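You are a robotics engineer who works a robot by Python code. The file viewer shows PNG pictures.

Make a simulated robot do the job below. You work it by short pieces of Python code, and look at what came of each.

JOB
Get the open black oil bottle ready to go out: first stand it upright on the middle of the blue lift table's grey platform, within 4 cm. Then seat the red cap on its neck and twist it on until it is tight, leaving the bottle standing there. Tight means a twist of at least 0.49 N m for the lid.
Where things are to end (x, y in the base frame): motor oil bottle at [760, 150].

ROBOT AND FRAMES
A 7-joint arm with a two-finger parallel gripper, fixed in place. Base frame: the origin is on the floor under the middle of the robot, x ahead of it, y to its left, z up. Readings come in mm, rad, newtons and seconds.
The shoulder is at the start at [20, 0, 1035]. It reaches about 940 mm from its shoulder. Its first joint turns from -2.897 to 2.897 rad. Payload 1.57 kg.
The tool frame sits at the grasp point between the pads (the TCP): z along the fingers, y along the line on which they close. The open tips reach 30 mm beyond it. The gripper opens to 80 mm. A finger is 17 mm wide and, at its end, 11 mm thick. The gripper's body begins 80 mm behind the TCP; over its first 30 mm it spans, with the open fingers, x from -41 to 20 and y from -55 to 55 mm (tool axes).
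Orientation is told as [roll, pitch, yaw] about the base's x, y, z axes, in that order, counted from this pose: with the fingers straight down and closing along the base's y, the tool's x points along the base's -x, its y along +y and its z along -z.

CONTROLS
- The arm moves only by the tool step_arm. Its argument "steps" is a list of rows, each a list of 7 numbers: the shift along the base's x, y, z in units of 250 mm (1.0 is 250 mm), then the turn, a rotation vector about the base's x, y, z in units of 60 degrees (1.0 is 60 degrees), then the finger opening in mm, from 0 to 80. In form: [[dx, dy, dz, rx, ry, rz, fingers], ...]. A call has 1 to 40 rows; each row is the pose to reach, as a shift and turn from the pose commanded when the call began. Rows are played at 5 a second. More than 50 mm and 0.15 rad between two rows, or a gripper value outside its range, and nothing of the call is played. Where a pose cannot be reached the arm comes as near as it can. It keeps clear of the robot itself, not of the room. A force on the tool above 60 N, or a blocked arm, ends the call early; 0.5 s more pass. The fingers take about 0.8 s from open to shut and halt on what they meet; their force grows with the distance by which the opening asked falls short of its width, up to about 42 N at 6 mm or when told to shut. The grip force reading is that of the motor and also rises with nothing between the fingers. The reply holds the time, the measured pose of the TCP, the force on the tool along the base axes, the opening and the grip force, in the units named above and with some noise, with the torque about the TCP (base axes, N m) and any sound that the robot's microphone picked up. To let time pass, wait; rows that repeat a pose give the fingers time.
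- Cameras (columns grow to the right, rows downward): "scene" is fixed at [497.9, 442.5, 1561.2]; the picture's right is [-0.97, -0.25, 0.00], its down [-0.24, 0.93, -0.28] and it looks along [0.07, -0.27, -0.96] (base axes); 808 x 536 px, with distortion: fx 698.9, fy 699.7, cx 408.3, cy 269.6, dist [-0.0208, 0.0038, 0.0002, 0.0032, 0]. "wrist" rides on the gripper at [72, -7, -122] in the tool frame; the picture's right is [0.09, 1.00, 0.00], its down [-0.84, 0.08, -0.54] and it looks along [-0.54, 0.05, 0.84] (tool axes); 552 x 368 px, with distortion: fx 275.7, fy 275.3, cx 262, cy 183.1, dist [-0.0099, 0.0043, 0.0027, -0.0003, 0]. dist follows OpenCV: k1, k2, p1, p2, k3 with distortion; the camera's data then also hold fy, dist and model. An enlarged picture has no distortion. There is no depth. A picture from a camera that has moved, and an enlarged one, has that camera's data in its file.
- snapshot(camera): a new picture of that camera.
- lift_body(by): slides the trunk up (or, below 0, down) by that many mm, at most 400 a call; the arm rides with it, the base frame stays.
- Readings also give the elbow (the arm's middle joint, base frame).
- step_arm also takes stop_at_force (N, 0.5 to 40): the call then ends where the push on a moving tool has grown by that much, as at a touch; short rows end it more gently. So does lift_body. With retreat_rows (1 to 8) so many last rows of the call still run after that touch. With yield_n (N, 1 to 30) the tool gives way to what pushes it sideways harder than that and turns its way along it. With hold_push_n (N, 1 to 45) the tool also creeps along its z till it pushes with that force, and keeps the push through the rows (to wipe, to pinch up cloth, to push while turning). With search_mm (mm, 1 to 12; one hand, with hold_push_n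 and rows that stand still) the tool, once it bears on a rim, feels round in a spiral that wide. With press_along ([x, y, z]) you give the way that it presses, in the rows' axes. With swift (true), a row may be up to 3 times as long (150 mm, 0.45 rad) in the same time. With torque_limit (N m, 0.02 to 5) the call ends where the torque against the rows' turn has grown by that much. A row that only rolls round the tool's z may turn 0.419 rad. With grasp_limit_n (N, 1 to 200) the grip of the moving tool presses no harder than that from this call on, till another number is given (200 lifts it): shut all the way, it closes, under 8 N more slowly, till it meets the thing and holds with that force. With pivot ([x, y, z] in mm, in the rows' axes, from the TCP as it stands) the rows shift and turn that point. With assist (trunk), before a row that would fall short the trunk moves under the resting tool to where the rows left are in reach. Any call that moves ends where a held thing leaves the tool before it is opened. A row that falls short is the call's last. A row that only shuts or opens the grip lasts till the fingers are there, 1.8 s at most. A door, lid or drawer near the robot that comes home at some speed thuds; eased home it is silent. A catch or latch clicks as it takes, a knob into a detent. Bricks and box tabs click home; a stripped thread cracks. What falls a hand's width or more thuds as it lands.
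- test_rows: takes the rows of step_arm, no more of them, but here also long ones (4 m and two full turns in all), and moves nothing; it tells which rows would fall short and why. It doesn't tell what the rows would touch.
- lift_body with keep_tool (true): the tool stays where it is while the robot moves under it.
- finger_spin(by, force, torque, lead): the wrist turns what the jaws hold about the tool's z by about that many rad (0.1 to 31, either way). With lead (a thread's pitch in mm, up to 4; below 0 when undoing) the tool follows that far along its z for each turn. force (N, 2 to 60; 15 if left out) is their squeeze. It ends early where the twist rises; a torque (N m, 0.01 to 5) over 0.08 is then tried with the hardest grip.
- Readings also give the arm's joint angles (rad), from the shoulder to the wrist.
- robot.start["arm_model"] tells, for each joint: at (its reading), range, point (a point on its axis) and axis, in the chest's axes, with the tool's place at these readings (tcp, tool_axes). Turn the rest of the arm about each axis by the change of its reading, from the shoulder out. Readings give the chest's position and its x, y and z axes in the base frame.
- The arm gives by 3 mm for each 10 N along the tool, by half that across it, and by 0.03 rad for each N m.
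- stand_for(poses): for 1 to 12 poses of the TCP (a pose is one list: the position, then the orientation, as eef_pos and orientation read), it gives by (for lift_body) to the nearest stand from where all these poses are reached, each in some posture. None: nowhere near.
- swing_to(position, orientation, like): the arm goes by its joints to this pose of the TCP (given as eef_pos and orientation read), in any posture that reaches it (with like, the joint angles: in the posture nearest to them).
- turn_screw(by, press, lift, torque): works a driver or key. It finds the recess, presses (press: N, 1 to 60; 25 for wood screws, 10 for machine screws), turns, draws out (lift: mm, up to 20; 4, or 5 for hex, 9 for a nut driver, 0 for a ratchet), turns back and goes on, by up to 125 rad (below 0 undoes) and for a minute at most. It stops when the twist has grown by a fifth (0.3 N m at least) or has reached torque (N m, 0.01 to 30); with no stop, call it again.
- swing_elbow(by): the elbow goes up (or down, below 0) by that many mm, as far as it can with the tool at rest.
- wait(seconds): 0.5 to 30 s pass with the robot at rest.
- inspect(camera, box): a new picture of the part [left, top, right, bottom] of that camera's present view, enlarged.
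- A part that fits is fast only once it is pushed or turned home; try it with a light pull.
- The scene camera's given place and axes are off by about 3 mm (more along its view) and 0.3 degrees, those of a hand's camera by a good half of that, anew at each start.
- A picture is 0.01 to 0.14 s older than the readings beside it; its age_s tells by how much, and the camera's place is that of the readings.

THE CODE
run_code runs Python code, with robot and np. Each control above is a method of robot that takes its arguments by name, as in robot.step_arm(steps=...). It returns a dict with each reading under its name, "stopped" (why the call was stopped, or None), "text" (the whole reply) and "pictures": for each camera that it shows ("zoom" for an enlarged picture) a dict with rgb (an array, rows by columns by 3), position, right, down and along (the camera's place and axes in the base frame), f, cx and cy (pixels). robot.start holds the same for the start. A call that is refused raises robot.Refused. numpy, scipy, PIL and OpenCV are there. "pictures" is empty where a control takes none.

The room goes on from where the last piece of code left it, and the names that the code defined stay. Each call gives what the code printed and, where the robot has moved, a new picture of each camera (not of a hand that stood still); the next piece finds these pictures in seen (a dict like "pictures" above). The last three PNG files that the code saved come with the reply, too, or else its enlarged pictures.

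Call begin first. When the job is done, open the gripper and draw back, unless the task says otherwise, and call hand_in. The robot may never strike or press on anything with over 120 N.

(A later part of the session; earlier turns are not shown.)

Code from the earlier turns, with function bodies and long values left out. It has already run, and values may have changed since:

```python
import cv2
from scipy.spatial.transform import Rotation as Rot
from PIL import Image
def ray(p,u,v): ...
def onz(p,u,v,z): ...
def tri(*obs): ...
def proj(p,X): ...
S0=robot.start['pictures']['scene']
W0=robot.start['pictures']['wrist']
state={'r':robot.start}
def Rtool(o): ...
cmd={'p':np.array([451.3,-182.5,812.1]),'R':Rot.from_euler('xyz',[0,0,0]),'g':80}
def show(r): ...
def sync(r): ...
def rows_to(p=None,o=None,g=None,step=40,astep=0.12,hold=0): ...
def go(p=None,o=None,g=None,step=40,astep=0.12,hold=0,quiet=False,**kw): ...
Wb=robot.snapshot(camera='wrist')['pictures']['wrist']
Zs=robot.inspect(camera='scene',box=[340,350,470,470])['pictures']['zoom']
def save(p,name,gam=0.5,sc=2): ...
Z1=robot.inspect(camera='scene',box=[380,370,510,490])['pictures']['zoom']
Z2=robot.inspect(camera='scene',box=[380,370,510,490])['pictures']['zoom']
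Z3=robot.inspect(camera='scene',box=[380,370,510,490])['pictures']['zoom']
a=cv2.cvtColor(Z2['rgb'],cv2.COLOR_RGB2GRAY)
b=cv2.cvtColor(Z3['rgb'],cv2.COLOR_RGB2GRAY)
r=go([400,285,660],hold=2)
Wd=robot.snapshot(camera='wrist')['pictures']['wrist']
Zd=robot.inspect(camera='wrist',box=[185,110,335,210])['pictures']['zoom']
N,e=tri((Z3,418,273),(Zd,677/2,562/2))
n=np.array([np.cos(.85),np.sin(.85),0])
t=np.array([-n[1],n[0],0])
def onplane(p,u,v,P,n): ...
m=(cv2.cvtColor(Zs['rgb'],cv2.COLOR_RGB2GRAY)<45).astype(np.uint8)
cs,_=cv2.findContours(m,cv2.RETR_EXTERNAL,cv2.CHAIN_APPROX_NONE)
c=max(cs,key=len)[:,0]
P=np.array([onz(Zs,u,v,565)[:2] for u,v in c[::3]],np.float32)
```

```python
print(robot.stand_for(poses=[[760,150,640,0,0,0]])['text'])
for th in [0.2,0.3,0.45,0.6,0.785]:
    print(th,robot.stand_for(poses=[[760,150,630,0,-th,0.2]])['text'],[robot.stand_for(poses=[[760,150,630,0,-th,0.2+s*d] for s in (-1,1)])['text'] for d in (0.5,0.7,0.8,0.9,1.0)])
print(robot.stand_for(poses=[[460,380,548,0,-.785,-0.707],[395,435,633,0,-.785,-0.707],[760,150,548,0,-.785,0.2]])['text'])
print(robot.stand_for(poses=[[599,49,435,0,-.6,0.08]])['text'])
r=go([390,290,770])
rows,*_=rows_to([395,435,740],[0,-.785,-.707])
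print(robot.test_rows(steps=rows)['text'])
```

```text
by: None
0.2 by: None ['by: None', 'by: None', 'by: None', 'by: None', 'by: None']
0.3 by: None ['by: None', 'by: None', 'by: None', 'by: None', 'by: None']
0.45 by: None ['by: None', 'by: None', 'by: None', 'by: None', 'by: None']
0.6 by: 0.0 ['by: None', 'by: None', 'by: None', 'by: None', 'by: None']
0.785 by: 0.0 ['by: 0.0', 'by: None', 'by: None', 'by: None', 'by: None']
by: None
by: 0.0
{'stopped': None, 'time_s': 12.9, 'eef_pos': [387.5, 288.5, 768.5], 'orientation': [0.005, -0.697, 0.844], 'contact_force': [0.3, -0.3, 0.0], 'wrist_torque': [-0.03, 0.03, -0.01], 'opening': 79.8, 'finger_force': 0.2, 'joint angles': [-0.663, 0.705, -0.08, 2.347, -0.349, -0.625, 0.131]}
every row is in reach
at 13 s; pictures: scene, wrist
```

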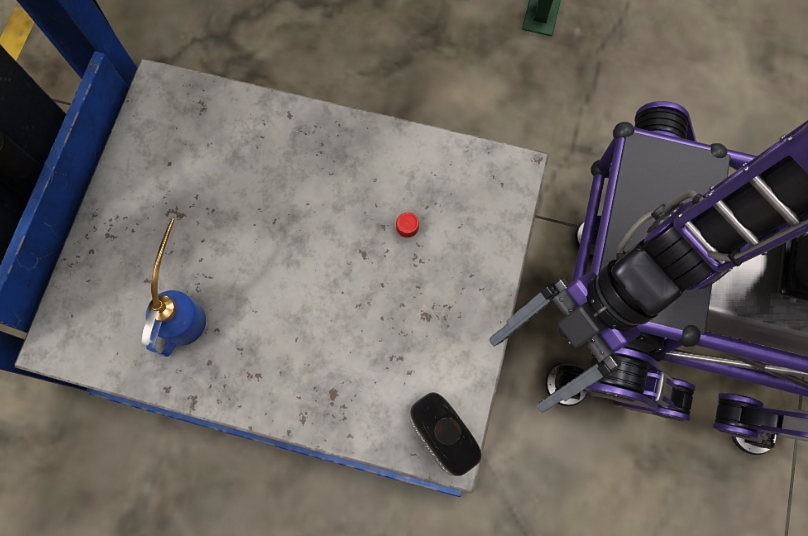

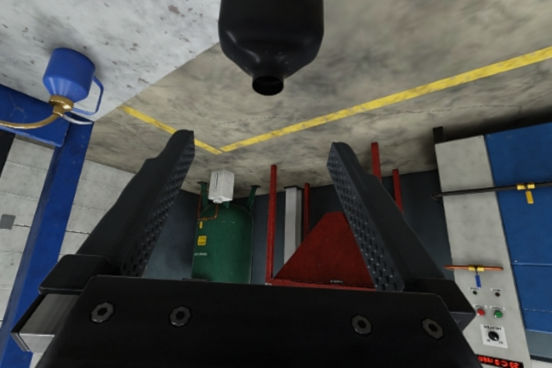

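```python
def test(poses):
    rows=[]
    for p,o in poses:
        d=np.array(p)-cmd['p'];rv=(Rot.from_euler('xyz',o)*cmd['R'].inv()).as_rotvec()
        rows.append([float(x) for x in list(d/250)+list(rv/(np.pi/3))+[cmd['g']]])
    return robot.test_rows(steps=rows)['text']
print(test([([395,435,740],[0,-.785,-.707]),([395,435,633],[0,-.785,-.707]),([460,380,548],[0,-.785,-.707]),([460,380,590],[0,-.785,-.707]),([760,150,590],[0,-.785,.2]),([760,150,548],[0,-.785,.2])]))
for th in [0.45,0.6,0.785]:
  for s in (-1,1):
    print(th,s,test([([700,150,700],[0,-th,0.2])]+[([760,150,630],[0,-th,0.2+s*d]) for d in (0,0.3,0.5,0.6,0.7,0.8,0.9,1.0)]))
for P in [[460,380,548,0,-.785,-0.707],[395,435,633,0,-.785,-0.707],[760,150,548,0,-.785,0.2]]:
    print(robot.stand_for(poses=[P])['text'])
```

```text
every row is in reach
0.45 -1 would fall short: row 8, 9 (row 8: the arm is stretched; short by 3.0 mm and 0.14 rad; no clear posture reaches the last pose from here; it does with the tool turned by [0.332, -0.332, 0.227] rad about the base axes; with assist the robot looks for a place from which the rows are in reach)
0.45 1 would fall short: row 7, 8, 9 (row 7: the arm is stretched; short by 2.0 mm and 0.052 rad; no clear posture reaches the last pose from here; it does with the tool turned by [-0.175, -0.436, -0.227] rad about the base axes; with assist the robot looks for a place from which the rows are in reach)
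0.6 -1 would fall short: row 9 (row 9: the arm is stretched; short by 1.0 mm and 0.122 rad; the last pose is in reach with the trunk moved by -50.0 mm; with assist the robot looks for a place from which the rows are in reach)
0.6 1 would fall short: row 9 (row 9: the arm is stretched; short by 3.0 mm and 0.105 rad; the last pose is in reach with the trunk moved by -50.0 mm; with assist the robot looks for a place from which the rows are in reach)
0.785 -1 would fall short: row 9 (row 9: the arm is stretched; short by 1.0 mm and 0.07 rad; the last pose is in reach with the trunk moved by -50.0 mm; with assist the robot looks for a place from which the rows are in reach)
0.785 1 would fall short: row 9 (row 9: the arm is stretched; short by 1.0 mm and 0.07 rad; the last pose is in reach with the trunk moved by -50.0 mm; with assist the robot looks for a place from which the rows are in reach)
by: 0.0
by: 0.0
by: None
at 13 s; pictures: scene, wrist
```

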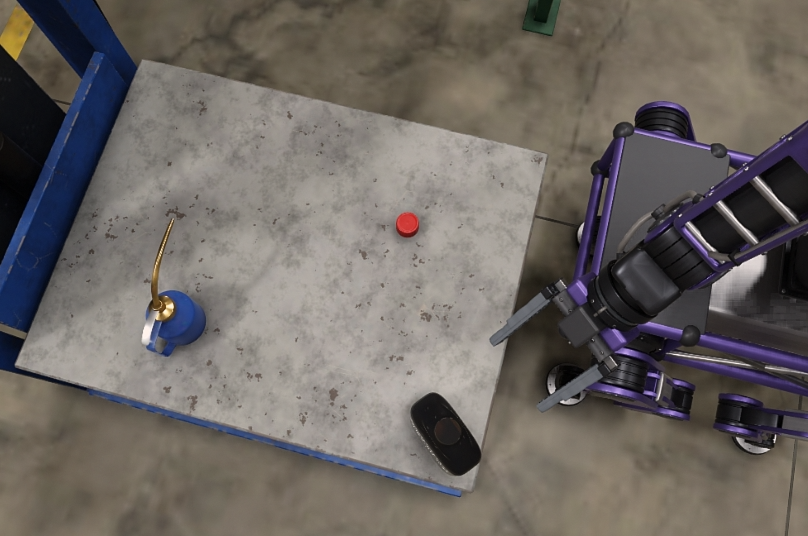

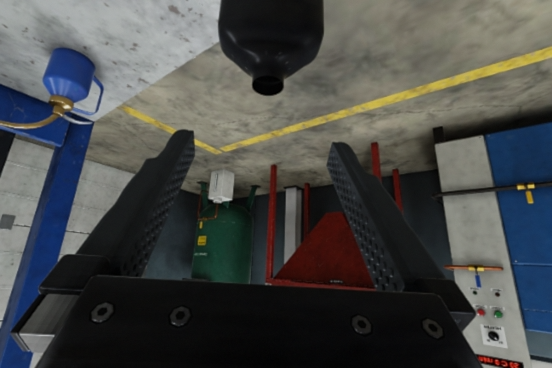

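```python
r=robot.lift_body(by=-45);print(r['text']);sync(r)
r=go([375,435,745],[0,-.785,-.707],astep=0.1)
r=go([385,444,650],step=25,hold=2)
We=robot.snapshot(camera='wrist')['pictures']['wrist']
Ze=robot.inspect(camera='wrist',box=[170,90,350,210])['pictures']['zoom']
save(Ze,'b.png')
```

```text
time_s: 14.0
eef_pos: [387.6, 289.8, 725.1]
orientation: [0.006, -0.699, 0.847]
contact_force: [0.8, 0.2, 0.4]
wrist_torque: [0.01, 0.0, -0.04]
opening: 79.8
finger_force: 0.1
joint angles: [-0.66, 0.705, -0.077, 2.347, -0.347, -0.627, 0.127]
elbow: [228.9, 158.8, 1238.4]
trunk travel left (down, up): [-5.0, 110.0]
chest position: [-1.5, -0.4, 990.9]
chest axes: [[1.0, 0.0, 0.0], [0.0, 1.0, 0.0], [0.0, 0.0, 1.0]]
{'stopped': None, 'time_s': 17.7, 'eef_pos': [375.5, 434.4, 745.0], 'orientation': [-0.013, -0.785, -0.702], 'contact_force': [0.5, 0.3, 0.9], 'wrist_torque': [0.03, 0.02, 0.02], 'opening': 79.8, 'finger_force': 0.0, 'joint angles': [-1.295, 1.061, -0.218, 1.365, 2.515, -1.093, -0.873]}
{'stopped': None, 'time_s': 18.9, 'eef_pos': [386.1, 444.5, 648.9], 'orientation': [-0.013, -0.784, -0.697], 'contact_force': [0.7, -0.6, 0.1], 'wrist_torque': [0.02, -0.01, -0.01], 'opening': 79.8, 'finger_force': 0.0, 'joint angles': [-1.237, 1.29, -0.154, 1.185, 2.457, -1.072, -0.803]}
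at 19 s; pictures: scene, wrist, b.png
```

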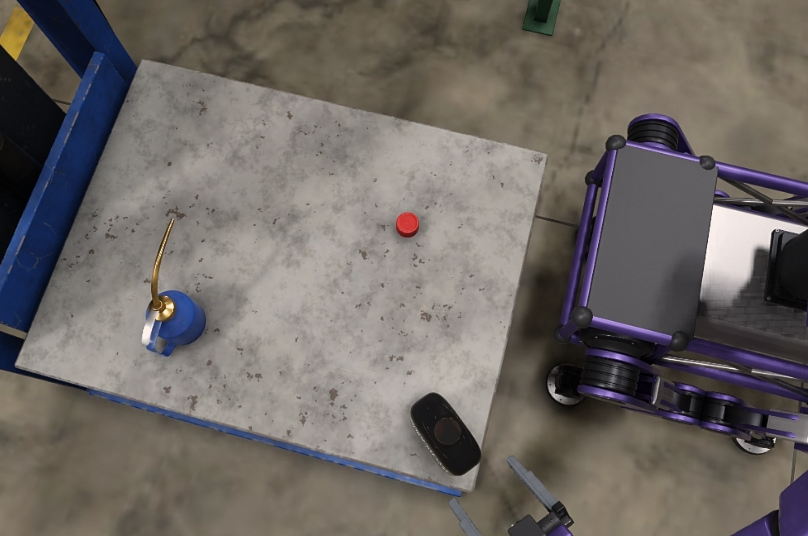

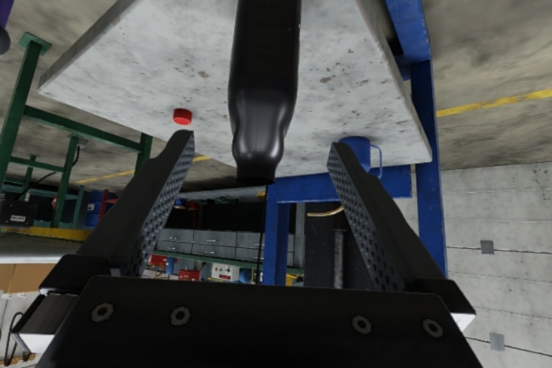

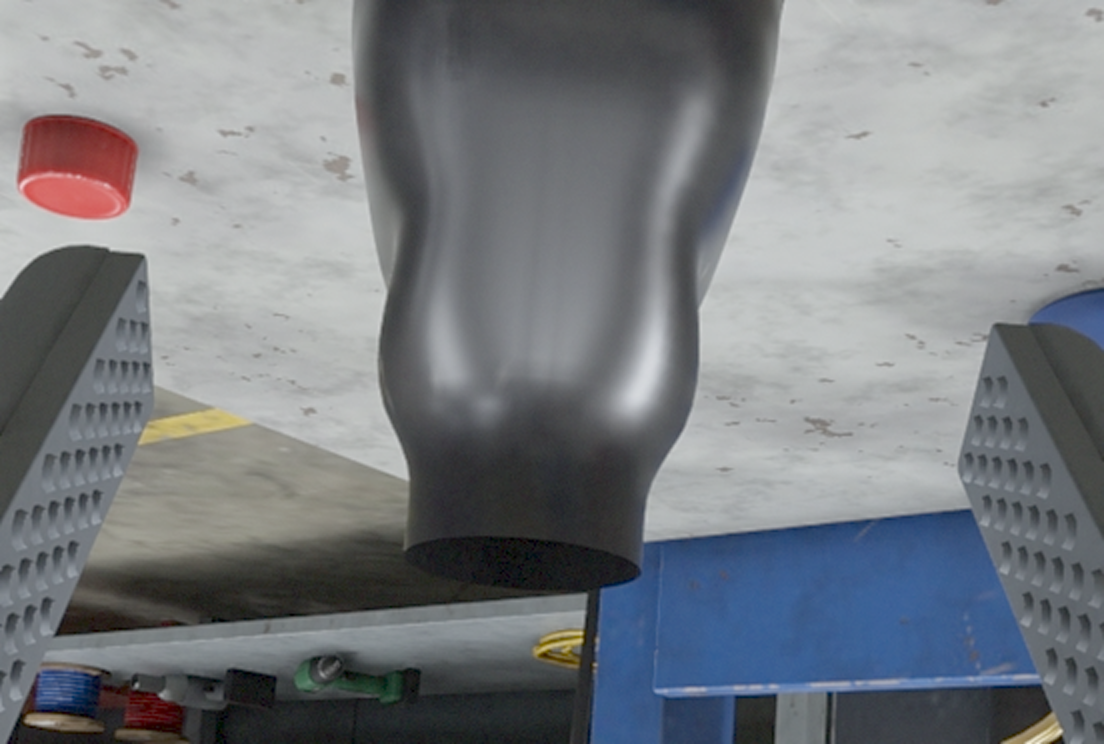

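```python
N,e=tri((Ze,523/2,563/2),(Zd,677/2,562/2));print(N,e)
print(tri((Ze,523/2,563/2),(Zd,677/2,562/2),(Z3,418,273)))
hd=-0.70
h=np.array([np.cos(hd),np.sin(hd),0]);l=np.array([-h[1],h[0],0])
for uv in [(353,20),(783,10)]:
    X=onplane(Ze,uv[0]/2,uv[1]/2,N-20*h,h);print((X-N)@l,X[2])
print((np.array(state['r']['eef_pos'])-N)@l)
print('captop',tri((Ze,75/2,195/2),(Wb,90,159),(W0,372.5,149)))
print(test([([460,380,548],[0,-.785,-.70]),([460,380,580],[0,-.785,-.70]),([610,265,580],[0,-.785,-.5]),([760,150,580],[0,-.785,-.3]),([760,150,545],[0,-.785,-.3])]))
print(test([([460,380,548],[0,-.785,-.70]),([460,380,580],[0,-.785,-.70]),([610,265,580],[0,-.785,-.5]),([775,153,580],[0,-.785,-.3]),([775,153,545],[0,-.785,-.3])]))
```

```text
[457.71221222 381.25047659 630.40135493] [0.01, 0.01]
(array([459.35766259, 380.2687528 , 630.15897859]), [0.34, 1.92, 1.98])
-29.879770224272 560.089501476779
29.91328946041393 552.0680234311958
2.242050092856637
captop (array([598.35121723,  51.72185417, 438.95076851]), [1.73, 1.89, 3.38])
every row is in reach
every row is in reach
at 19 s; pictures: scene, wrist
```

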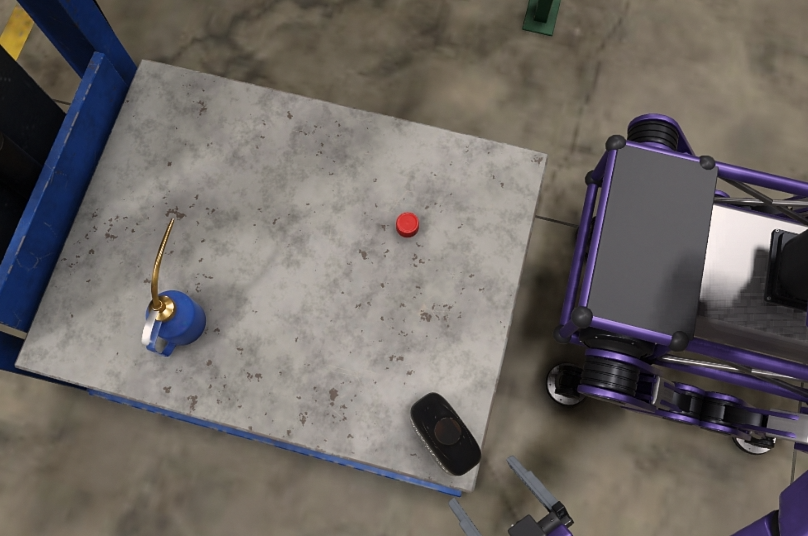

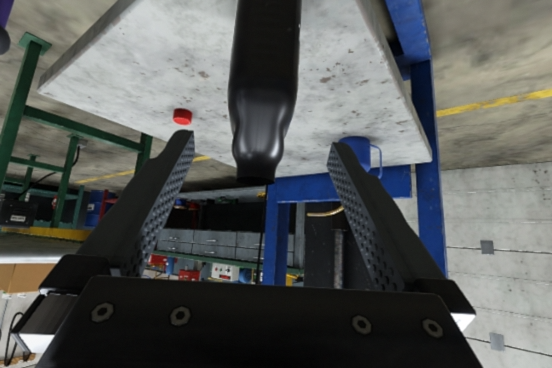

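```python
NB=np.array([458.3,380.8,630.3])
G=NB-8*h;G[2]=552
zt=Rtool([0,-.785,hd])[:,2]
r=go(G-zt*100,[0,-.785,hd],step=20,hold=1)
r=go(G-zt*50,step=10,stop_at_force=4)
Wf=robot.snapshot(camera='wrist')['pictures']['wrist']
```

```text
{'stopped': None, 'time_s': 19.7, 'eef_pos': [399.4, 430.7, 619.6], 'orientation': [-0.004, -0.789, -0.698], 'contact_force': [-0.2, 0.2, -0.6], 'wrist_torque': [0.03, 0.02, 0.03], 'opening': 79.8, 'finger_force': 0.1, 'joint angles': [-1.216, 1.34, -0.161, 1.183, 2.428, -1.018, -0.775]}
{'stopped': None, 'time_s': 22.1, 'eef_pos': [424.9, 409.2, 584.5], 'orientation': [-0.002, -0.789, -0.698], 'contact_force': [0.4, 0.3, 1.0], 'wrist_torque': [0.02, -0.01, 0.01], 'opening': 79.8, 'finger_force': 0.0, 'joint angles': [-1.171, 1.401, -0.182, 1.161, 2.409, -0.956, -0.775]}
at 22 s; pictures: scene, wrist
```

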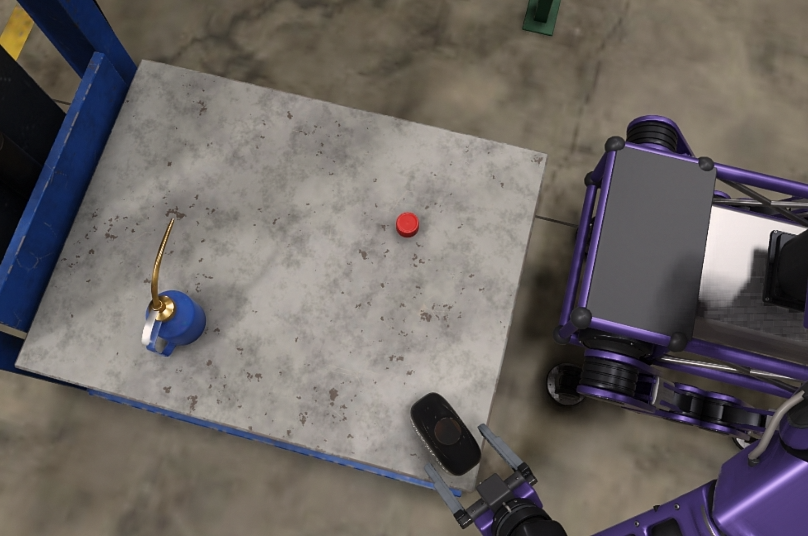

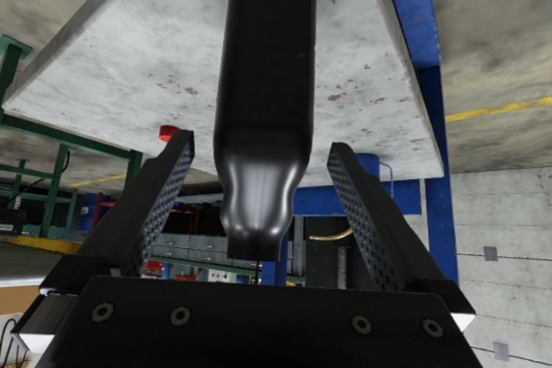

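```python
r=go(G+np.array([0,0,1.5]),step=10,stop_at_force=4)
if not r['stopped']:
    r=go(g=66,hold=1)
    r=go(g=0,hold=5,grasp_limit_n=25)
    print(r['text'])
```

```text
{'stopped': None, 'time_s': 24.5, 'eef_pos': [452.9, 387.0, 551.4], 'orientation': [-0.002, -0.787, -0.697], 'contact_force': [-1.1, 0.3, 0.5], 'wrist_torque': [-0.03, -0.01, -0.01], 'opening': 79.8, 'finger_force': 0.0, 'joint angles': [-1.122, 1.487, -0.206, 1.101, 2.398, -0.902, -0.784]}
{'stopped': None, 'time_s': 25.2, 'eef_pos': [453.0, 387.0, 551.4], 'orientation': [-0.002, -0.787, -0.697], 'contact_force': [0.0, 0.9, 1.0], 'wrist_torque': [0.02, -0.04, 0.02], 'opening': 65.8, 'finger_force': 0.0, 'joint angles': [-1.122, 1.487, -0.206, 1.101, 2.398, -0.902, -0.784]}
{'stopped': None, 'time_s': 27.0, 'eef_pos': [452.8, 386.7, 551.4], 'orientation': [-0.002, -0.789, -0.697], 'contact_force': [-0.9, -1.1, -0.5], 'wrist_torque': [-0.01, -0.02, 0.02], 'opening': 57.5, 'finger_force': 25.8, 'joint angles': [-1.124, 1.487, -0.206, 1.103, 2.398, -0.902, -0.782]}
time_s: 27.0
eef_pos: [452.8, 386.7, 551.4]
orientation: [-0.002, -0.789, -0.697]
contact_force: [-0.9, -1.1, -0.5]
mean force: [-0.17, -0.58, -0.04]
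wrist_torque: [-0.01, -0.02, 0.02]
opening: 57.5
finger_force: 25.8
joint angles: [-1.124, 1.487, -0.206, 1.103, 2.398, -0.902, -0.782]
elbow: [184.3, 318.8, 986.9]
joints allow a turn about the tool's z of: [4.014, -2.269]
trunk travel left (down, up): [-5.0, 110.0]
chest position: [-0.1, 0.3, 988.2]
chest axes: [[1.0, 0.0, 0.0], [0.0, 1.0, 0.0], [0.0, 0.0, 1.0]]
at 27 s; pictures: scene, wrist
```

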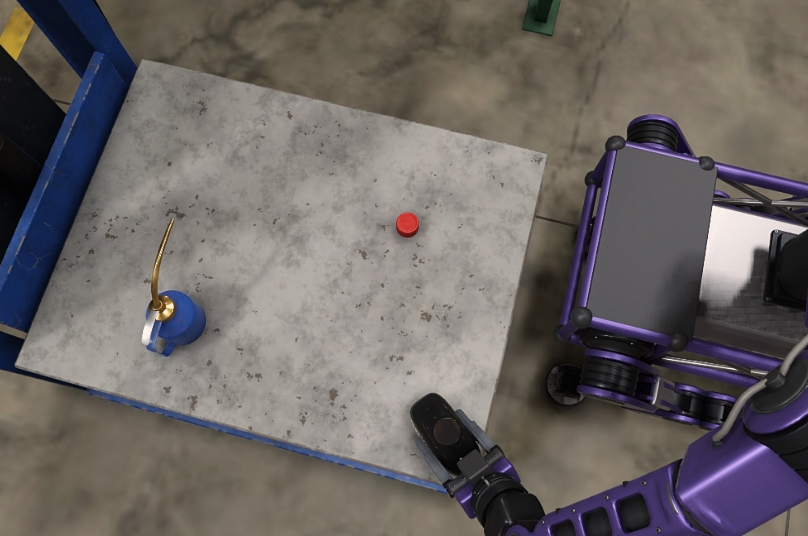

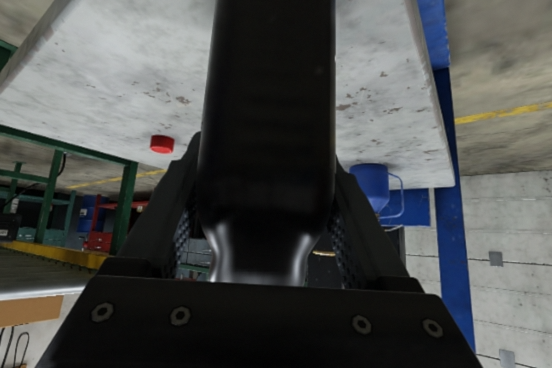

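```python
zgrasp=551.4
r=go(cmd['p']+[0,0,8],step=2,hold=2);print(r.get('mean force'))
r=go(cmd['p']+[0,0,24],step=4,hold=4);print(r.get('mean force'))
```

```text
{'stopped': None, 'time_s': 28.5, 'eef_pos': [452.7, 387.6, 559.4], 'orientation': [-0.001, -0.788, -0.699], 'contact_force': [-0.2, -0.2, -5.6], 'wrist_torque': [0.0, 0.04, 0.01], 'opening': 57.5, 'finger_force': 25.9, 'joint angles': [-1.122, 1.464, -0.204, 1.124, 2.395, -0.902, -0.784]}
[-0.06, -0.06, -5.77]
{'stopped': None, 'time_s': 30.6, 'eef_pos': [453.4, 386.5, 583.0], 'orientation': [-0.001, -0.788, -0.699], 'contact_force': [0.3, -0.1, -5.2], 'wrist_torque': [0.01, 0.01, 0.01], 'opening': 57.5, 'finger_force': 26.2, 'joint angles': [-1.133, 1.389, -0.213, 1.194, 2.4, -0.899, -0.798]}
[-0.09, -0.15, -5.7]
at 31 s; pictures: scene, wrist
```

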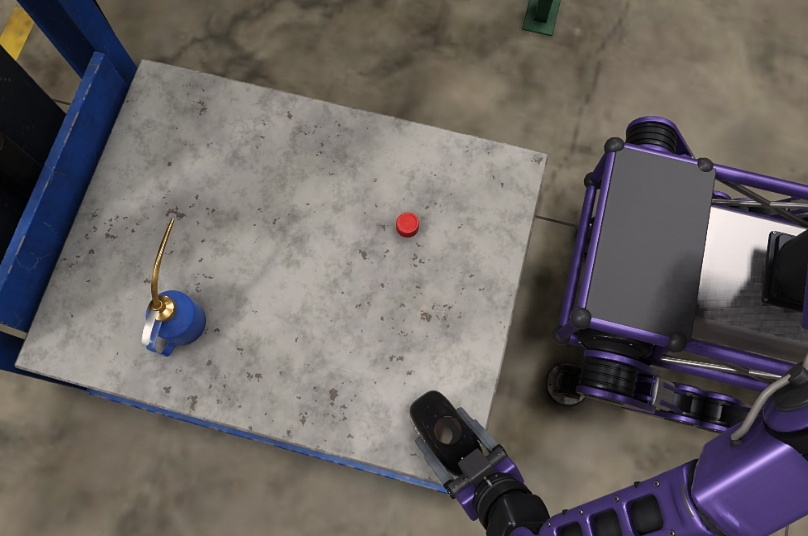

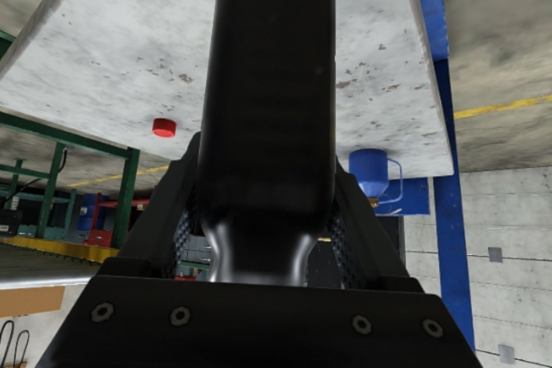

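```python
print('tip',tri((S0,172,219),(We,307,214)))
print('can base',onz(S0,186,318,419), 'top', tri((S0,160,306),(Wd,49,163)))
for z in (550,600,650,700): print(onz(S0,172,219,z))
Image.fromarray(cv2.resize(We['rgb'][130:250,270:400],None,fx=6,fy=6,interpolation=cv2.INTER_CUBIC)).save('a.png')
```

```text
tip (array([924.98852524, 184.09509255, 597.53141583]), [0.11, 0.11])
can base [920.84119991 296.79005731 419.        ] top (array([918.58334146, 307.66488357, 542.11331257]), [2.71, 2.71])
[946.10459581 171.44942524 550.        ]
[923.94258059 184.85184685 600.        ]
[901.78056537 198.25426847 650.        ]
[879.61855015 211.65669008 700.        ]
at 31 s; pictures: a.png
```

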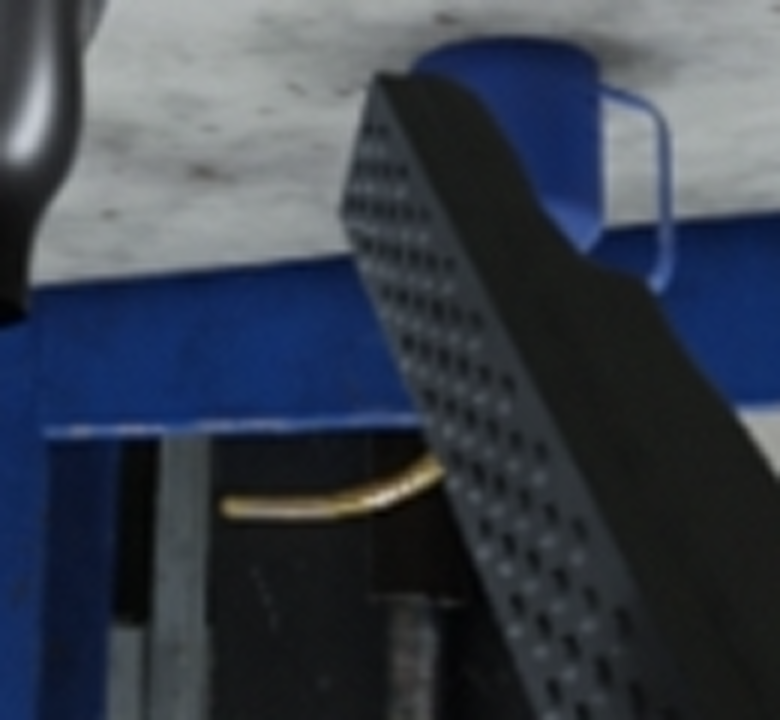

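```python
def smooth(p,o,n,g=None,hold=2,**kw):
    p=np.array(p,float);Rn=Rot.from_euler('xyz',o);g=cmd['g'] if g is None else g
    d=p-cmd['p'];rv=(Rn*cmd['R'].inv()).as_rotvec()
    rows=[]
    for i in range(1,n+1):
        s=0.5-0.5*np.cos(np.pi*i/n)
        rows.append([float(x) for x in list(d*s/250)+list(rv*s/(np.pi/3))+[g]])
    rows+=[rows[-1]]*hold
    t=robot.test_rows(steps=rows)['text']
    if 'every row' not in t: print(t);return
    r=robot.step_arm(steps=rows,**kw);cmd['g']=g
    if r['stopped']: sync(r)
    else: cmd['p']=p;cmd['R']=Rn
    state['r']=r;show(r);return r
hd2=-0.32
h2=np.array([np.cos(hd2),np.sin(hd2),0])
T=np.array([760,150,585.])-8*h2
r=smooth(T,[0,-.785,hd2],32,hold=3)
print(r.get('mean force'))
```

```text
{'stopped': None, 'time_s': 38.4, 'eef_pos': [754.3, 152.8, 583.3], 'orientation': [-0.003, -0.781, -0.324], 'contact_force': [0.4, 0.5, -6.3], 'wrist_torque': [0.03, 0.09, 0.02], 'opening': 57.5, 'finger_force': 26.2, 'joint angles': [-0.49, 1.487, -0.314, 0.969, 2.084, -0.3, -1.302]}
[-0.07, 0.17, -5.76]
at 38 s; pictures: scene, wrist
```

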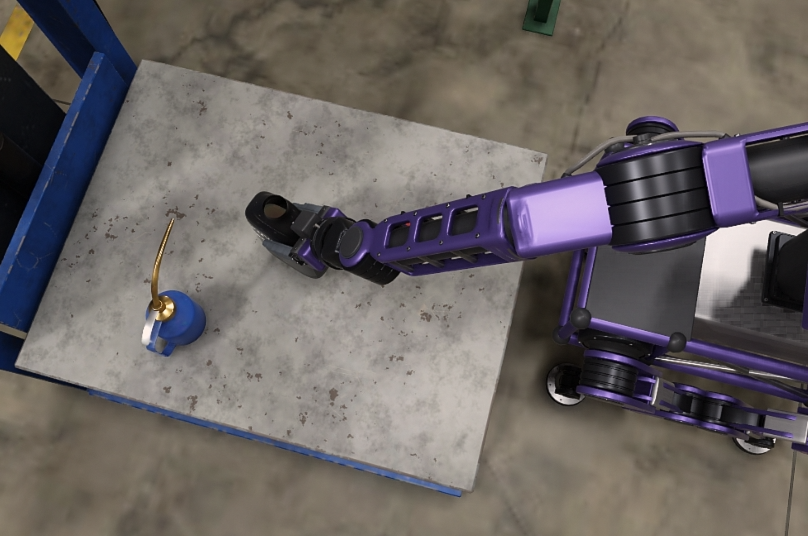

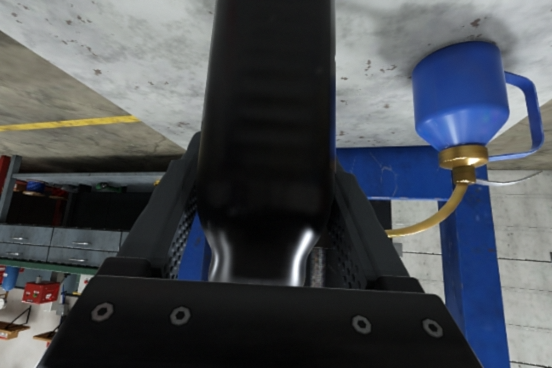

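```python
p=cmd['p'].copy();p[0]-=1;p[2]=559
r=go(p,[0,-.789,hd2],step=4,hold=3,stop_at_force=4);print(r.get('mean force'))
for i in range(12):
    if r['stopped']:break
    r=go(cmd['p']-[0,0,1],hold=3,quiet=True);print(r['eef_pos'],r.get('mean force'),r['wrist_torque'])
    if r['mean force'][2]>-0.7:break
```

```text
{'stopped': None, 'time_s': 40.6, 'eef_pos': [749.5, 153.5, 558.8], 'orientation': [-0.006, -0.785, -0.316], 'contact_force': [-0.2, 1.2, -5.1], 'wrist_torque': [0.05, 0.02, 0.04], 'opening': 57.5, 'finger_force': 26.0, 'joint angles': [-0.489, 1.557, -0.323, 0.906, 2.068, -0.304, -1.269]}
[-0.03, 0.22, -5.66]
[750.7, 152.9, 555.2] [-0.11, 0.12, -5.55] [0.04, 0.06, -0.01]
[751.7, 153.8, 554.1] [0.02, 0.32, -5.89] [0.02, 0.04, 0.01]
[752.2, 152.8, 555.3] [-0.31, -0.18, -5.75] [0.06, 0.04, -0.01]
[751.7, 154.9, 552.1] [0.02, -0.47, -5.7] [0.02, 0.06, 0.01]
[751.7, 154.9, 552.1] [0.1, -0.11, -5.49] [0.04, 0.08, -0.01]
[751.6, 154.6, 551.8] [-0.2, 0.21, -4.38] [0.04, 0.04, 0.02]
[751.5, 154.6, 551.8] [-1.38, -0.14, -0.92] [0.02, 0.03, -0.01]
[751.5, 154.6, 551.8] [-0.84, -0.71, 1.88] [0.04, 0.04, -0.02]
at 48 s; pictures: scene, wrist
```

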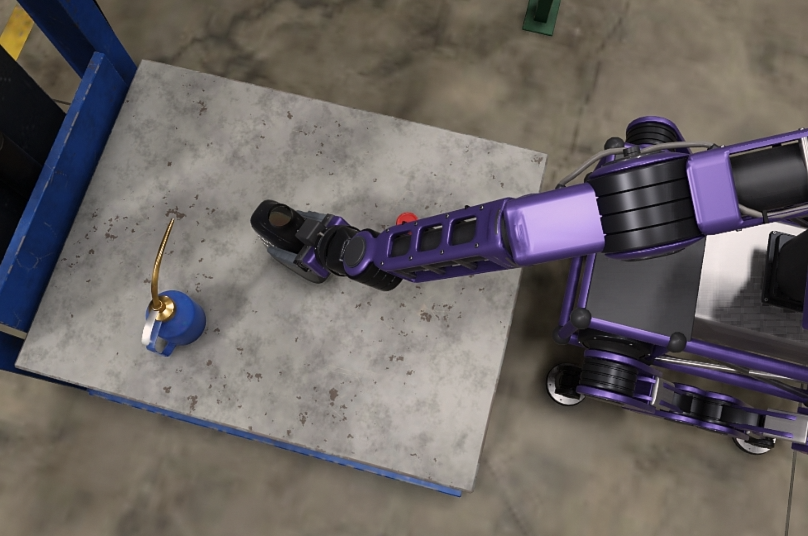

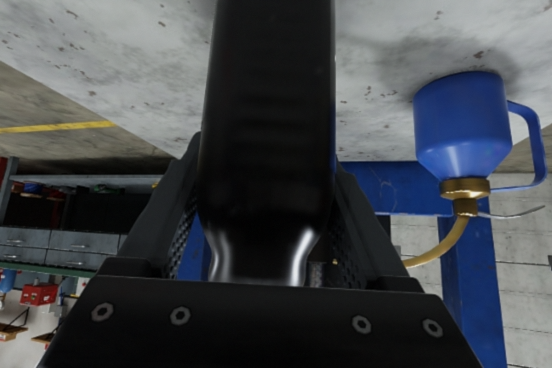

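```python
r=go(g=62,hold=2)
r=go(g=80,hold=2)
zt=Rtool([0,-.785,hd2])[:,2]
r=go(cmd['p']-zt*60,step=10)
r=go(cmd['p']-zt*75,step=20,hold=3)
Wg=robot.snapshot(camera='wrist')['pictures']['wrist']
Zg=robot.inspect(camera='wrist',box=[200,130,320,210])['pictures']['zoom']
Zsg=robot.inspect(camera='scene',box=[230,180,350,270])['pictures']['zoom']
save(Zg,'a.png');save(Zsg,'b.png',sc=1.5)
```

```text
{'stopped': None, 'time_s': 50.4, 'eef_pos': [751.9, 152.5, 547.8], 'orientation': [-0.004, -0.79, -0.318], 'contact_force': [-0.7, -0.3, 0.0], 'wrist_torque': [-0.02, 0.03, 0.02], 'opening': 62.3, 'finger_force': 0.1, 'joint angles': [-0.476, 1.588, -0.312, 0.866, 2.061, -0.312, -1.269]}
{'stopped': None, 'time_s': 52.0, 'eef_pos': [751.4, 153.0, 549.7], 'orientation': [-0.004, -0.79, -0.318], 'contact_force': [-0.3, -1.3, -0.3], 'wrist_torque': [-0.01, 0.01, 0.01], 'opening': 79.7, 'finger_force': 0.0, 'joint angles': [-0.478, 1.583, -0.312, 0.874, 2.059, -0.311, -1.267]}
{'stopped': None, 'time_s': 53.7, 'eef_pos': [713.0, 167.0, 592.3], 'orientation': [-0.004, -0.79, -0.318], 'contact_force': [0.8, -0.3, -0.1], 'wrist_torque': [0.01, 0.02, 0.03], 'opening': 79.7, 'finger_force': 0.2, 'joint angles': [-0.667, 1.431, -0.487, 1.196, 1.995, -0.188, -1.012]}
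{'stopped': None, 'time_s': 55.1, 'eef_pos': [662.7, 182.5, 644.1], 'orientation': [-0.004, -0.79, -0.318], 'contact_force': [-0.5, 0.2, 0.1], 'wrist_torque': [-0.02, -0.02, -0.01], 'opening': 79.7, 'finger_force': 0.0, 'joint angles': [-0.885, 1.302, -0.651, 1.484, 1.957, -0.082, -0.84]}
at 55 s; pictures: scene, wrist, a.png, b.png
```

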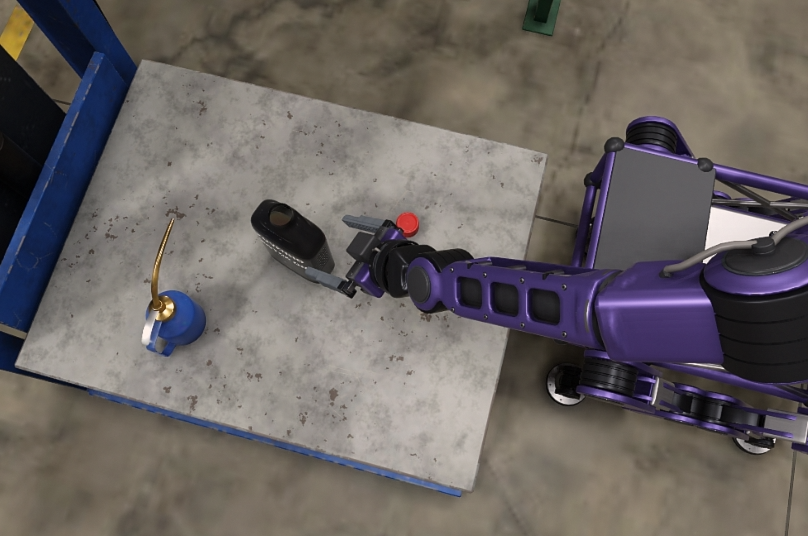

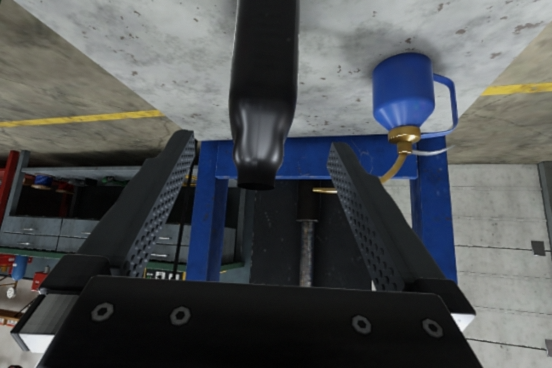

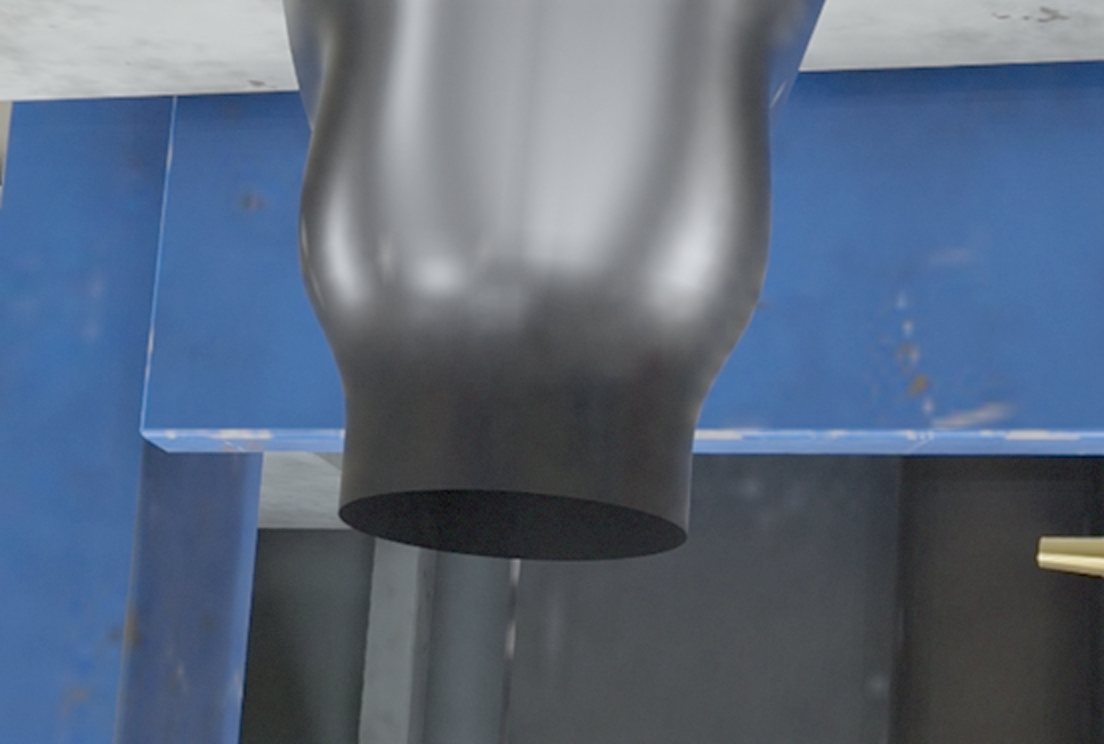

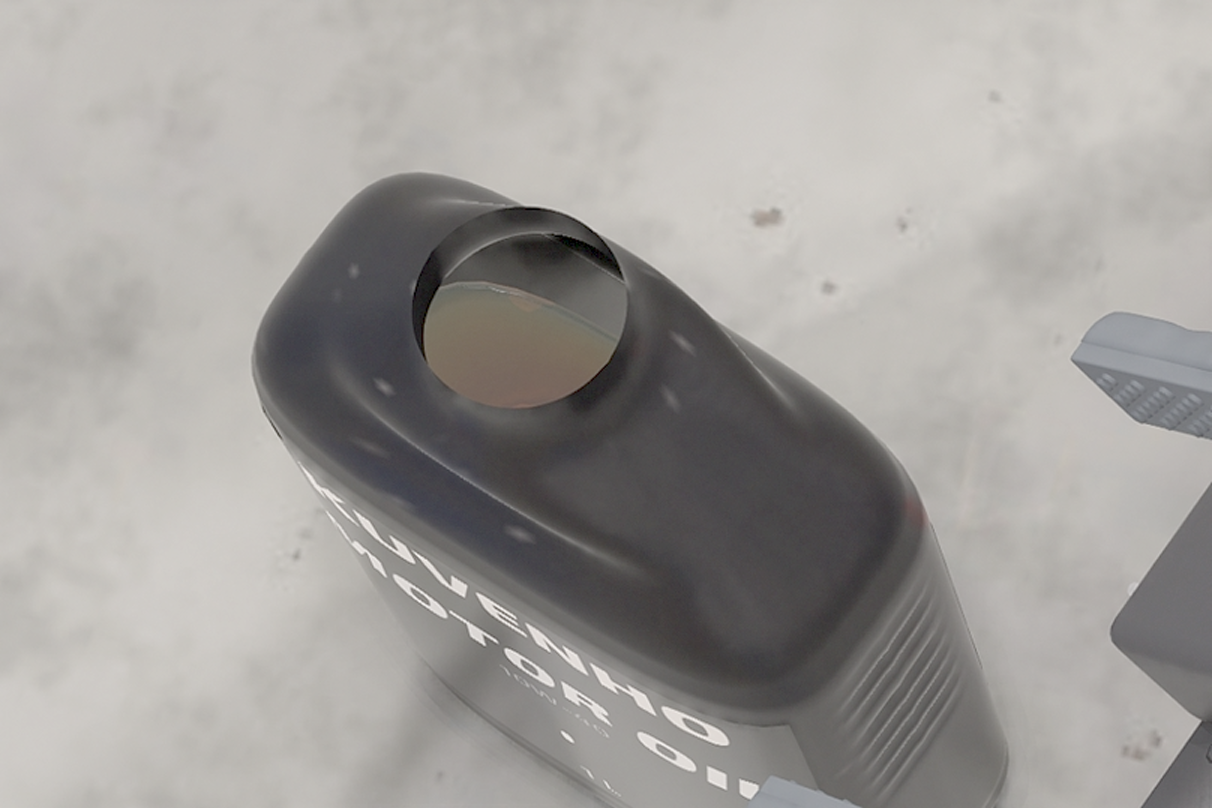

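```python
N2,e=tri((Zg,513/2,525/2),(Zsg,520/1.5,307/1.5));print(N2,e)
AM=robot.start['arm_model']
def fk(q,chest=(0,0,989)):
    Tm=np.eye(4)
    for i in range(7):
        a=np.array(AM['axis'][i]);a/=np.linalg.norm(a);pt=np.array(AM['point'][i])
        Rm=Rot.from_rotvec(a*(q[i]-AM['at'][i])).as_matrix()
        M=np.eye(4);M[:3,:3]=Rm;M[:3,3]=pt-Rm@pt;Tm=Tm@M
    p=Tm[:3,:3]@np.array(AM['tcp'])+Tm[:3,3]+np.array(chest)
    return p,Tm[:3,:3]@np.array(AM['tool_axes']).T
from scipy.optimize import least_squares
def ik(p,o,q0,j3=0):
    Rt=Rtool(o)
    def f(q):
        pp,Rr=fk(q);return np.r_[pp-p,200*Rot.from_matrix(Rr@Rt.T).as_rotvec(),20*(q[2]-j3)]
    s=least_squares(f,q0);return s.x.round(2),round(s.cost,2)
print(fk(state['r']['joint angles'],state['r']['chest position'])[0],state['r']['eef_pos'])
TH=0.52
q=np.array([0,1,0,1,1.2,.5,-1])
for hdg in [1.0,0.9,0.6,0.3,0.2,0,-0.3,-0.5,-0.6]:
    o=[0,-TH,hdg];p=np.array([758,152,622])-22*Rtool(o)[:,2]
    q,c=ik(p,o,q);print(hdg,q,c)
print(ik(np.array([590,42,450]),[0,-TH,0.9],[0,1,0,1,1.2,.5,-1]))
print(ik(np.array([600,40,760]),[0,-TH,0.9],[0,1,0,1,1.2,.5,-1]))
r=go([590,120,770],step=30)
```

```text
[762.87383226 148.35981734 630.30834669] [1.07, 1.07]
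[661.40040485 182.57782284 643.22080278] [662.7, 182.5, 644.1]
1.0 [-0.07  1.44 -0.    0.71  0.62  0.76 -1.34] 0.0
0.9 [-0.08  1.4   0.    0.81  0.63  0.66 -1.27] 0.0
0.6 [-0.13  1.32 -0.    0.98  0.57  0.43 -0.95] 0.0
0.3 [-0.18  1.29 -0.    1.06  0.2   0.29 -0.3 ] 0.0
0.2 [-0.2   1.29 -0.    1.06 -0.01  0.28  0.01] 0.0
0 [-0.24  1.29 -0.    1.04 -0.39  0.32  0.58] 0.0
-0.3 [-0.29  1.34  0.    0.93 -0.61  0.5   1.08] 0.0
-0.5 [-0.32  1.4   0.    0.8  -0.63  0.67  1.27] 0.0
-0.6 [-0.33  1.45  0.    0.71 -0.62  0.76  1.34] 0.0
(array([ 0.09,  1.53, -0.  ,  1.3 ,  1.56,  0.43, -2.48]), np.float64(0.0))
(array([ 0.09,  0.78,  0.  ,  1.74,  0.97,  0.53, -1.83]), np.float64(0.0))
{'stopped': None, 'time_s': 56.8, 'eef_pos': [589.9, 120.0, 768.9], 'orientation': [-0.002, -0.79, -0.318], 'contact_force': [0.2, -0.5, 0.8], 'wrist_torque': [-0.01, 0.01, -0.01], 'opening': 79.7, 'finger_force': 0.0, 'joint angles': [-1.185, 1.122, -1.047, 1.962, 2.059, 0.243, -0.932]}
at 57 s; pictures: scene, wrist
```

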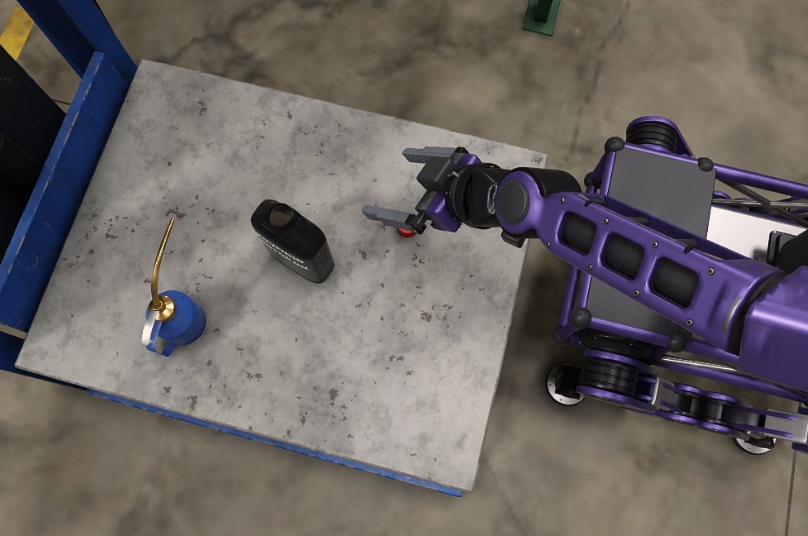

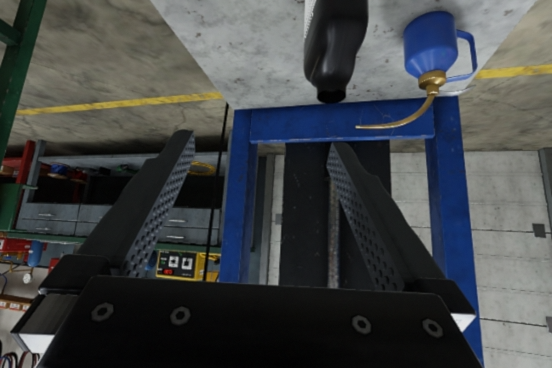

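```python
q,c=ik(np.array([580,40,780]),[0,-TH,0.9],[0,1,0,1,1.2,.5,-1]);print(q)
r=robot.swing_to(position=[580,40,780],orientation=[0,-TH,0.9],like=[float(x) for x in q]);print(r['text'])
sync(r)
```

```text
[ 0.1   0.71 -0.    1.82  0.98  0.53 -1.84]
time_s: 60.5
eef_pos: [579.9, 40.4, 775.5]
orientation: [0.003, -0.524, 0.899]
contact_force: [-0.3, -0.1, 0.3]
wrist_torque: [-0.01, 0.0, -0.03]
opening: 79.7
finger_force: 0.1
joint angles: [0.096, 0.705, -0.005, 1.817, 0.981, 0.538, -1.84]
elbow: [279.8, -25.5, 1232.2]
trunk travel left (down, up): [3.0, 118.0]
chest position: [1.3, 0.4, 981.9]
chest axes: [[1.0, 0.0, 0.0], [0.0, 1.0, 0.0001], [0.0, -0.0001, 1.0]]
at 61 s; pictures: scene, wrist
```

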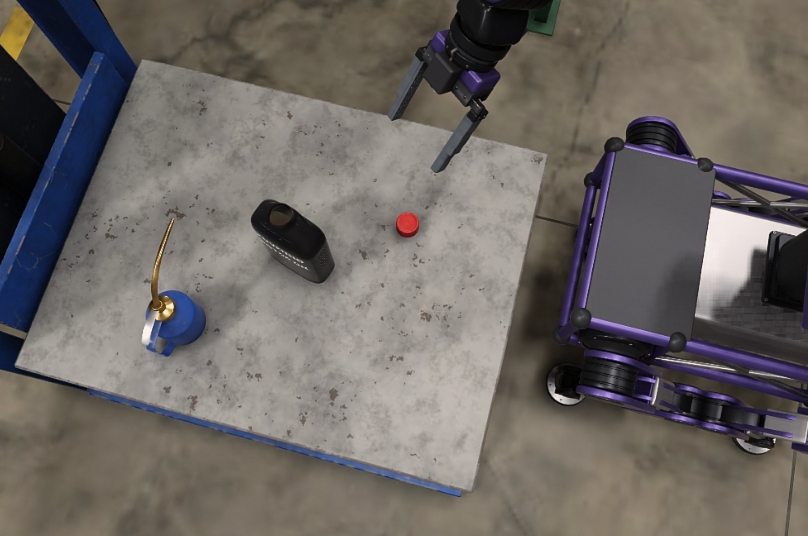

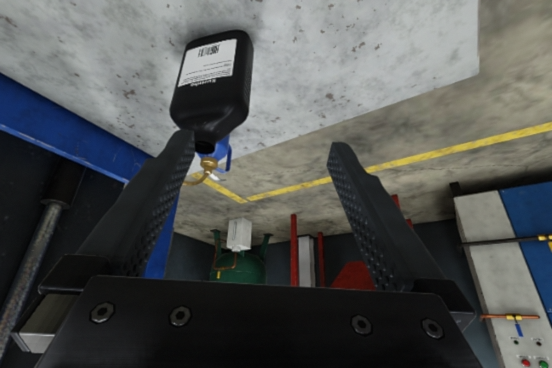

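```python
cmd['R']=Rot.from_euler('xyz',[0,-TH,0.9])
def tcp_for(C,hdg,d): return np.array(C)-d*Rtool([0,-TH,hdg])[:,2]
def arc(C,h0,h1,d,da=0.1,g=None,hold=0,dz=0):
    g=cmd['g'] if g is None else g
    n=int(np.ceil(abs(h1-h0)/da));rows=[]
    for i in range(1,n+1):
        hh=h0+(h1-h0)*i/n
        p=tcp_for(C,hh,d)+[0,0,dz*i/n];Rn=Rot.from_euler('xyz',[0,-TH,hh])
        rows.append([float(x) for x in list((p-cmd['p'])/250)+list((Rn*cmd['R'].inv()).as_rotvec()/(np.pi/3))+[g]])
    return rows+[rows[-1]]*hold,p,Rn
def do_arc(C,h0,h1,d,**kw):
    rows,p,Rn=arc(C,h0,h1,d,**kw)
    t=robot.test_rows(steps=rows)['text']
    if 'every row' not in t: print(t);return
    r=robot.step_arm(steps=rows)
    if r['stopped']: sync(r)
    else: cmd['p']=p;cmd['R']=Rn
    state['r']=r;show(r);return r
C=np.array([761,150,635.])
r=go(tcp_for(C,0.9,60)+[0,0,30],[0,-TH,0.9],step=25)
r=go(tcp_for(C,0.9,60),step=10,hold=4)
Zh=robot.inspect(camera='wrist',box=[200,110,320,190])['pictures']['zoom']
r=do_arc(C,0.9,-0.5,60,hold=4)
Zi=robot.inspect(camera='wrist',box=[200,110,320,190])['pictures']['zoom']
save(Zh,'a.png');save(Zi,'b.png')
```

```text
{'stopped': None, 'time_s': 63.3, 'eef_pos': [743.0, 125.4, 716.6], 'orientation': [0.003, -0.524, 0.899], 'contact_force': [-0.2, -0.3, -0.3], 'wrist_torque': [0.01, 0.0, 0.02], 'opening': 79.7, 'finger_force': 0.0, 'joint angles': [-0.124, 1.196, -0.143, 0.993, 0.799, 0.738, -1.353]}
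{'stopped': None, 'time_s': 64.7, 'eef_pos': [742.2, 125.5, 686.5], 'orientation': [0.003, -0.524, 0.899], 'contact_force': [0.4, -0.1, 0.7], 'wrist_torque': [0.01, 0.03, -0.03], 'opening': 79.7, 'finger_force': 0.1, 'joint angles': [-0.113, 1.251, -0.122, 0.965, 0.803, 0.709, -1.372]}
{'stopped': None, 'time_s': 68.4, 'eef_pos': [735.4, 163.8, 686.7], 'orientation': [0.002, -0.519, -0.503], 'contact_force': [-0.3, -0.1, -0.1], 'wrist_torque': [0.0, -0.05, 0.0], 'opening': 79.7, 'finger_force': 0.1, 'joint angles': [-0.754, 1.499, -1.054, 0.965, 0.92, 0.73, 0.543]}
at 68 s; pictures: scene, wrist, a.png, b.png
```

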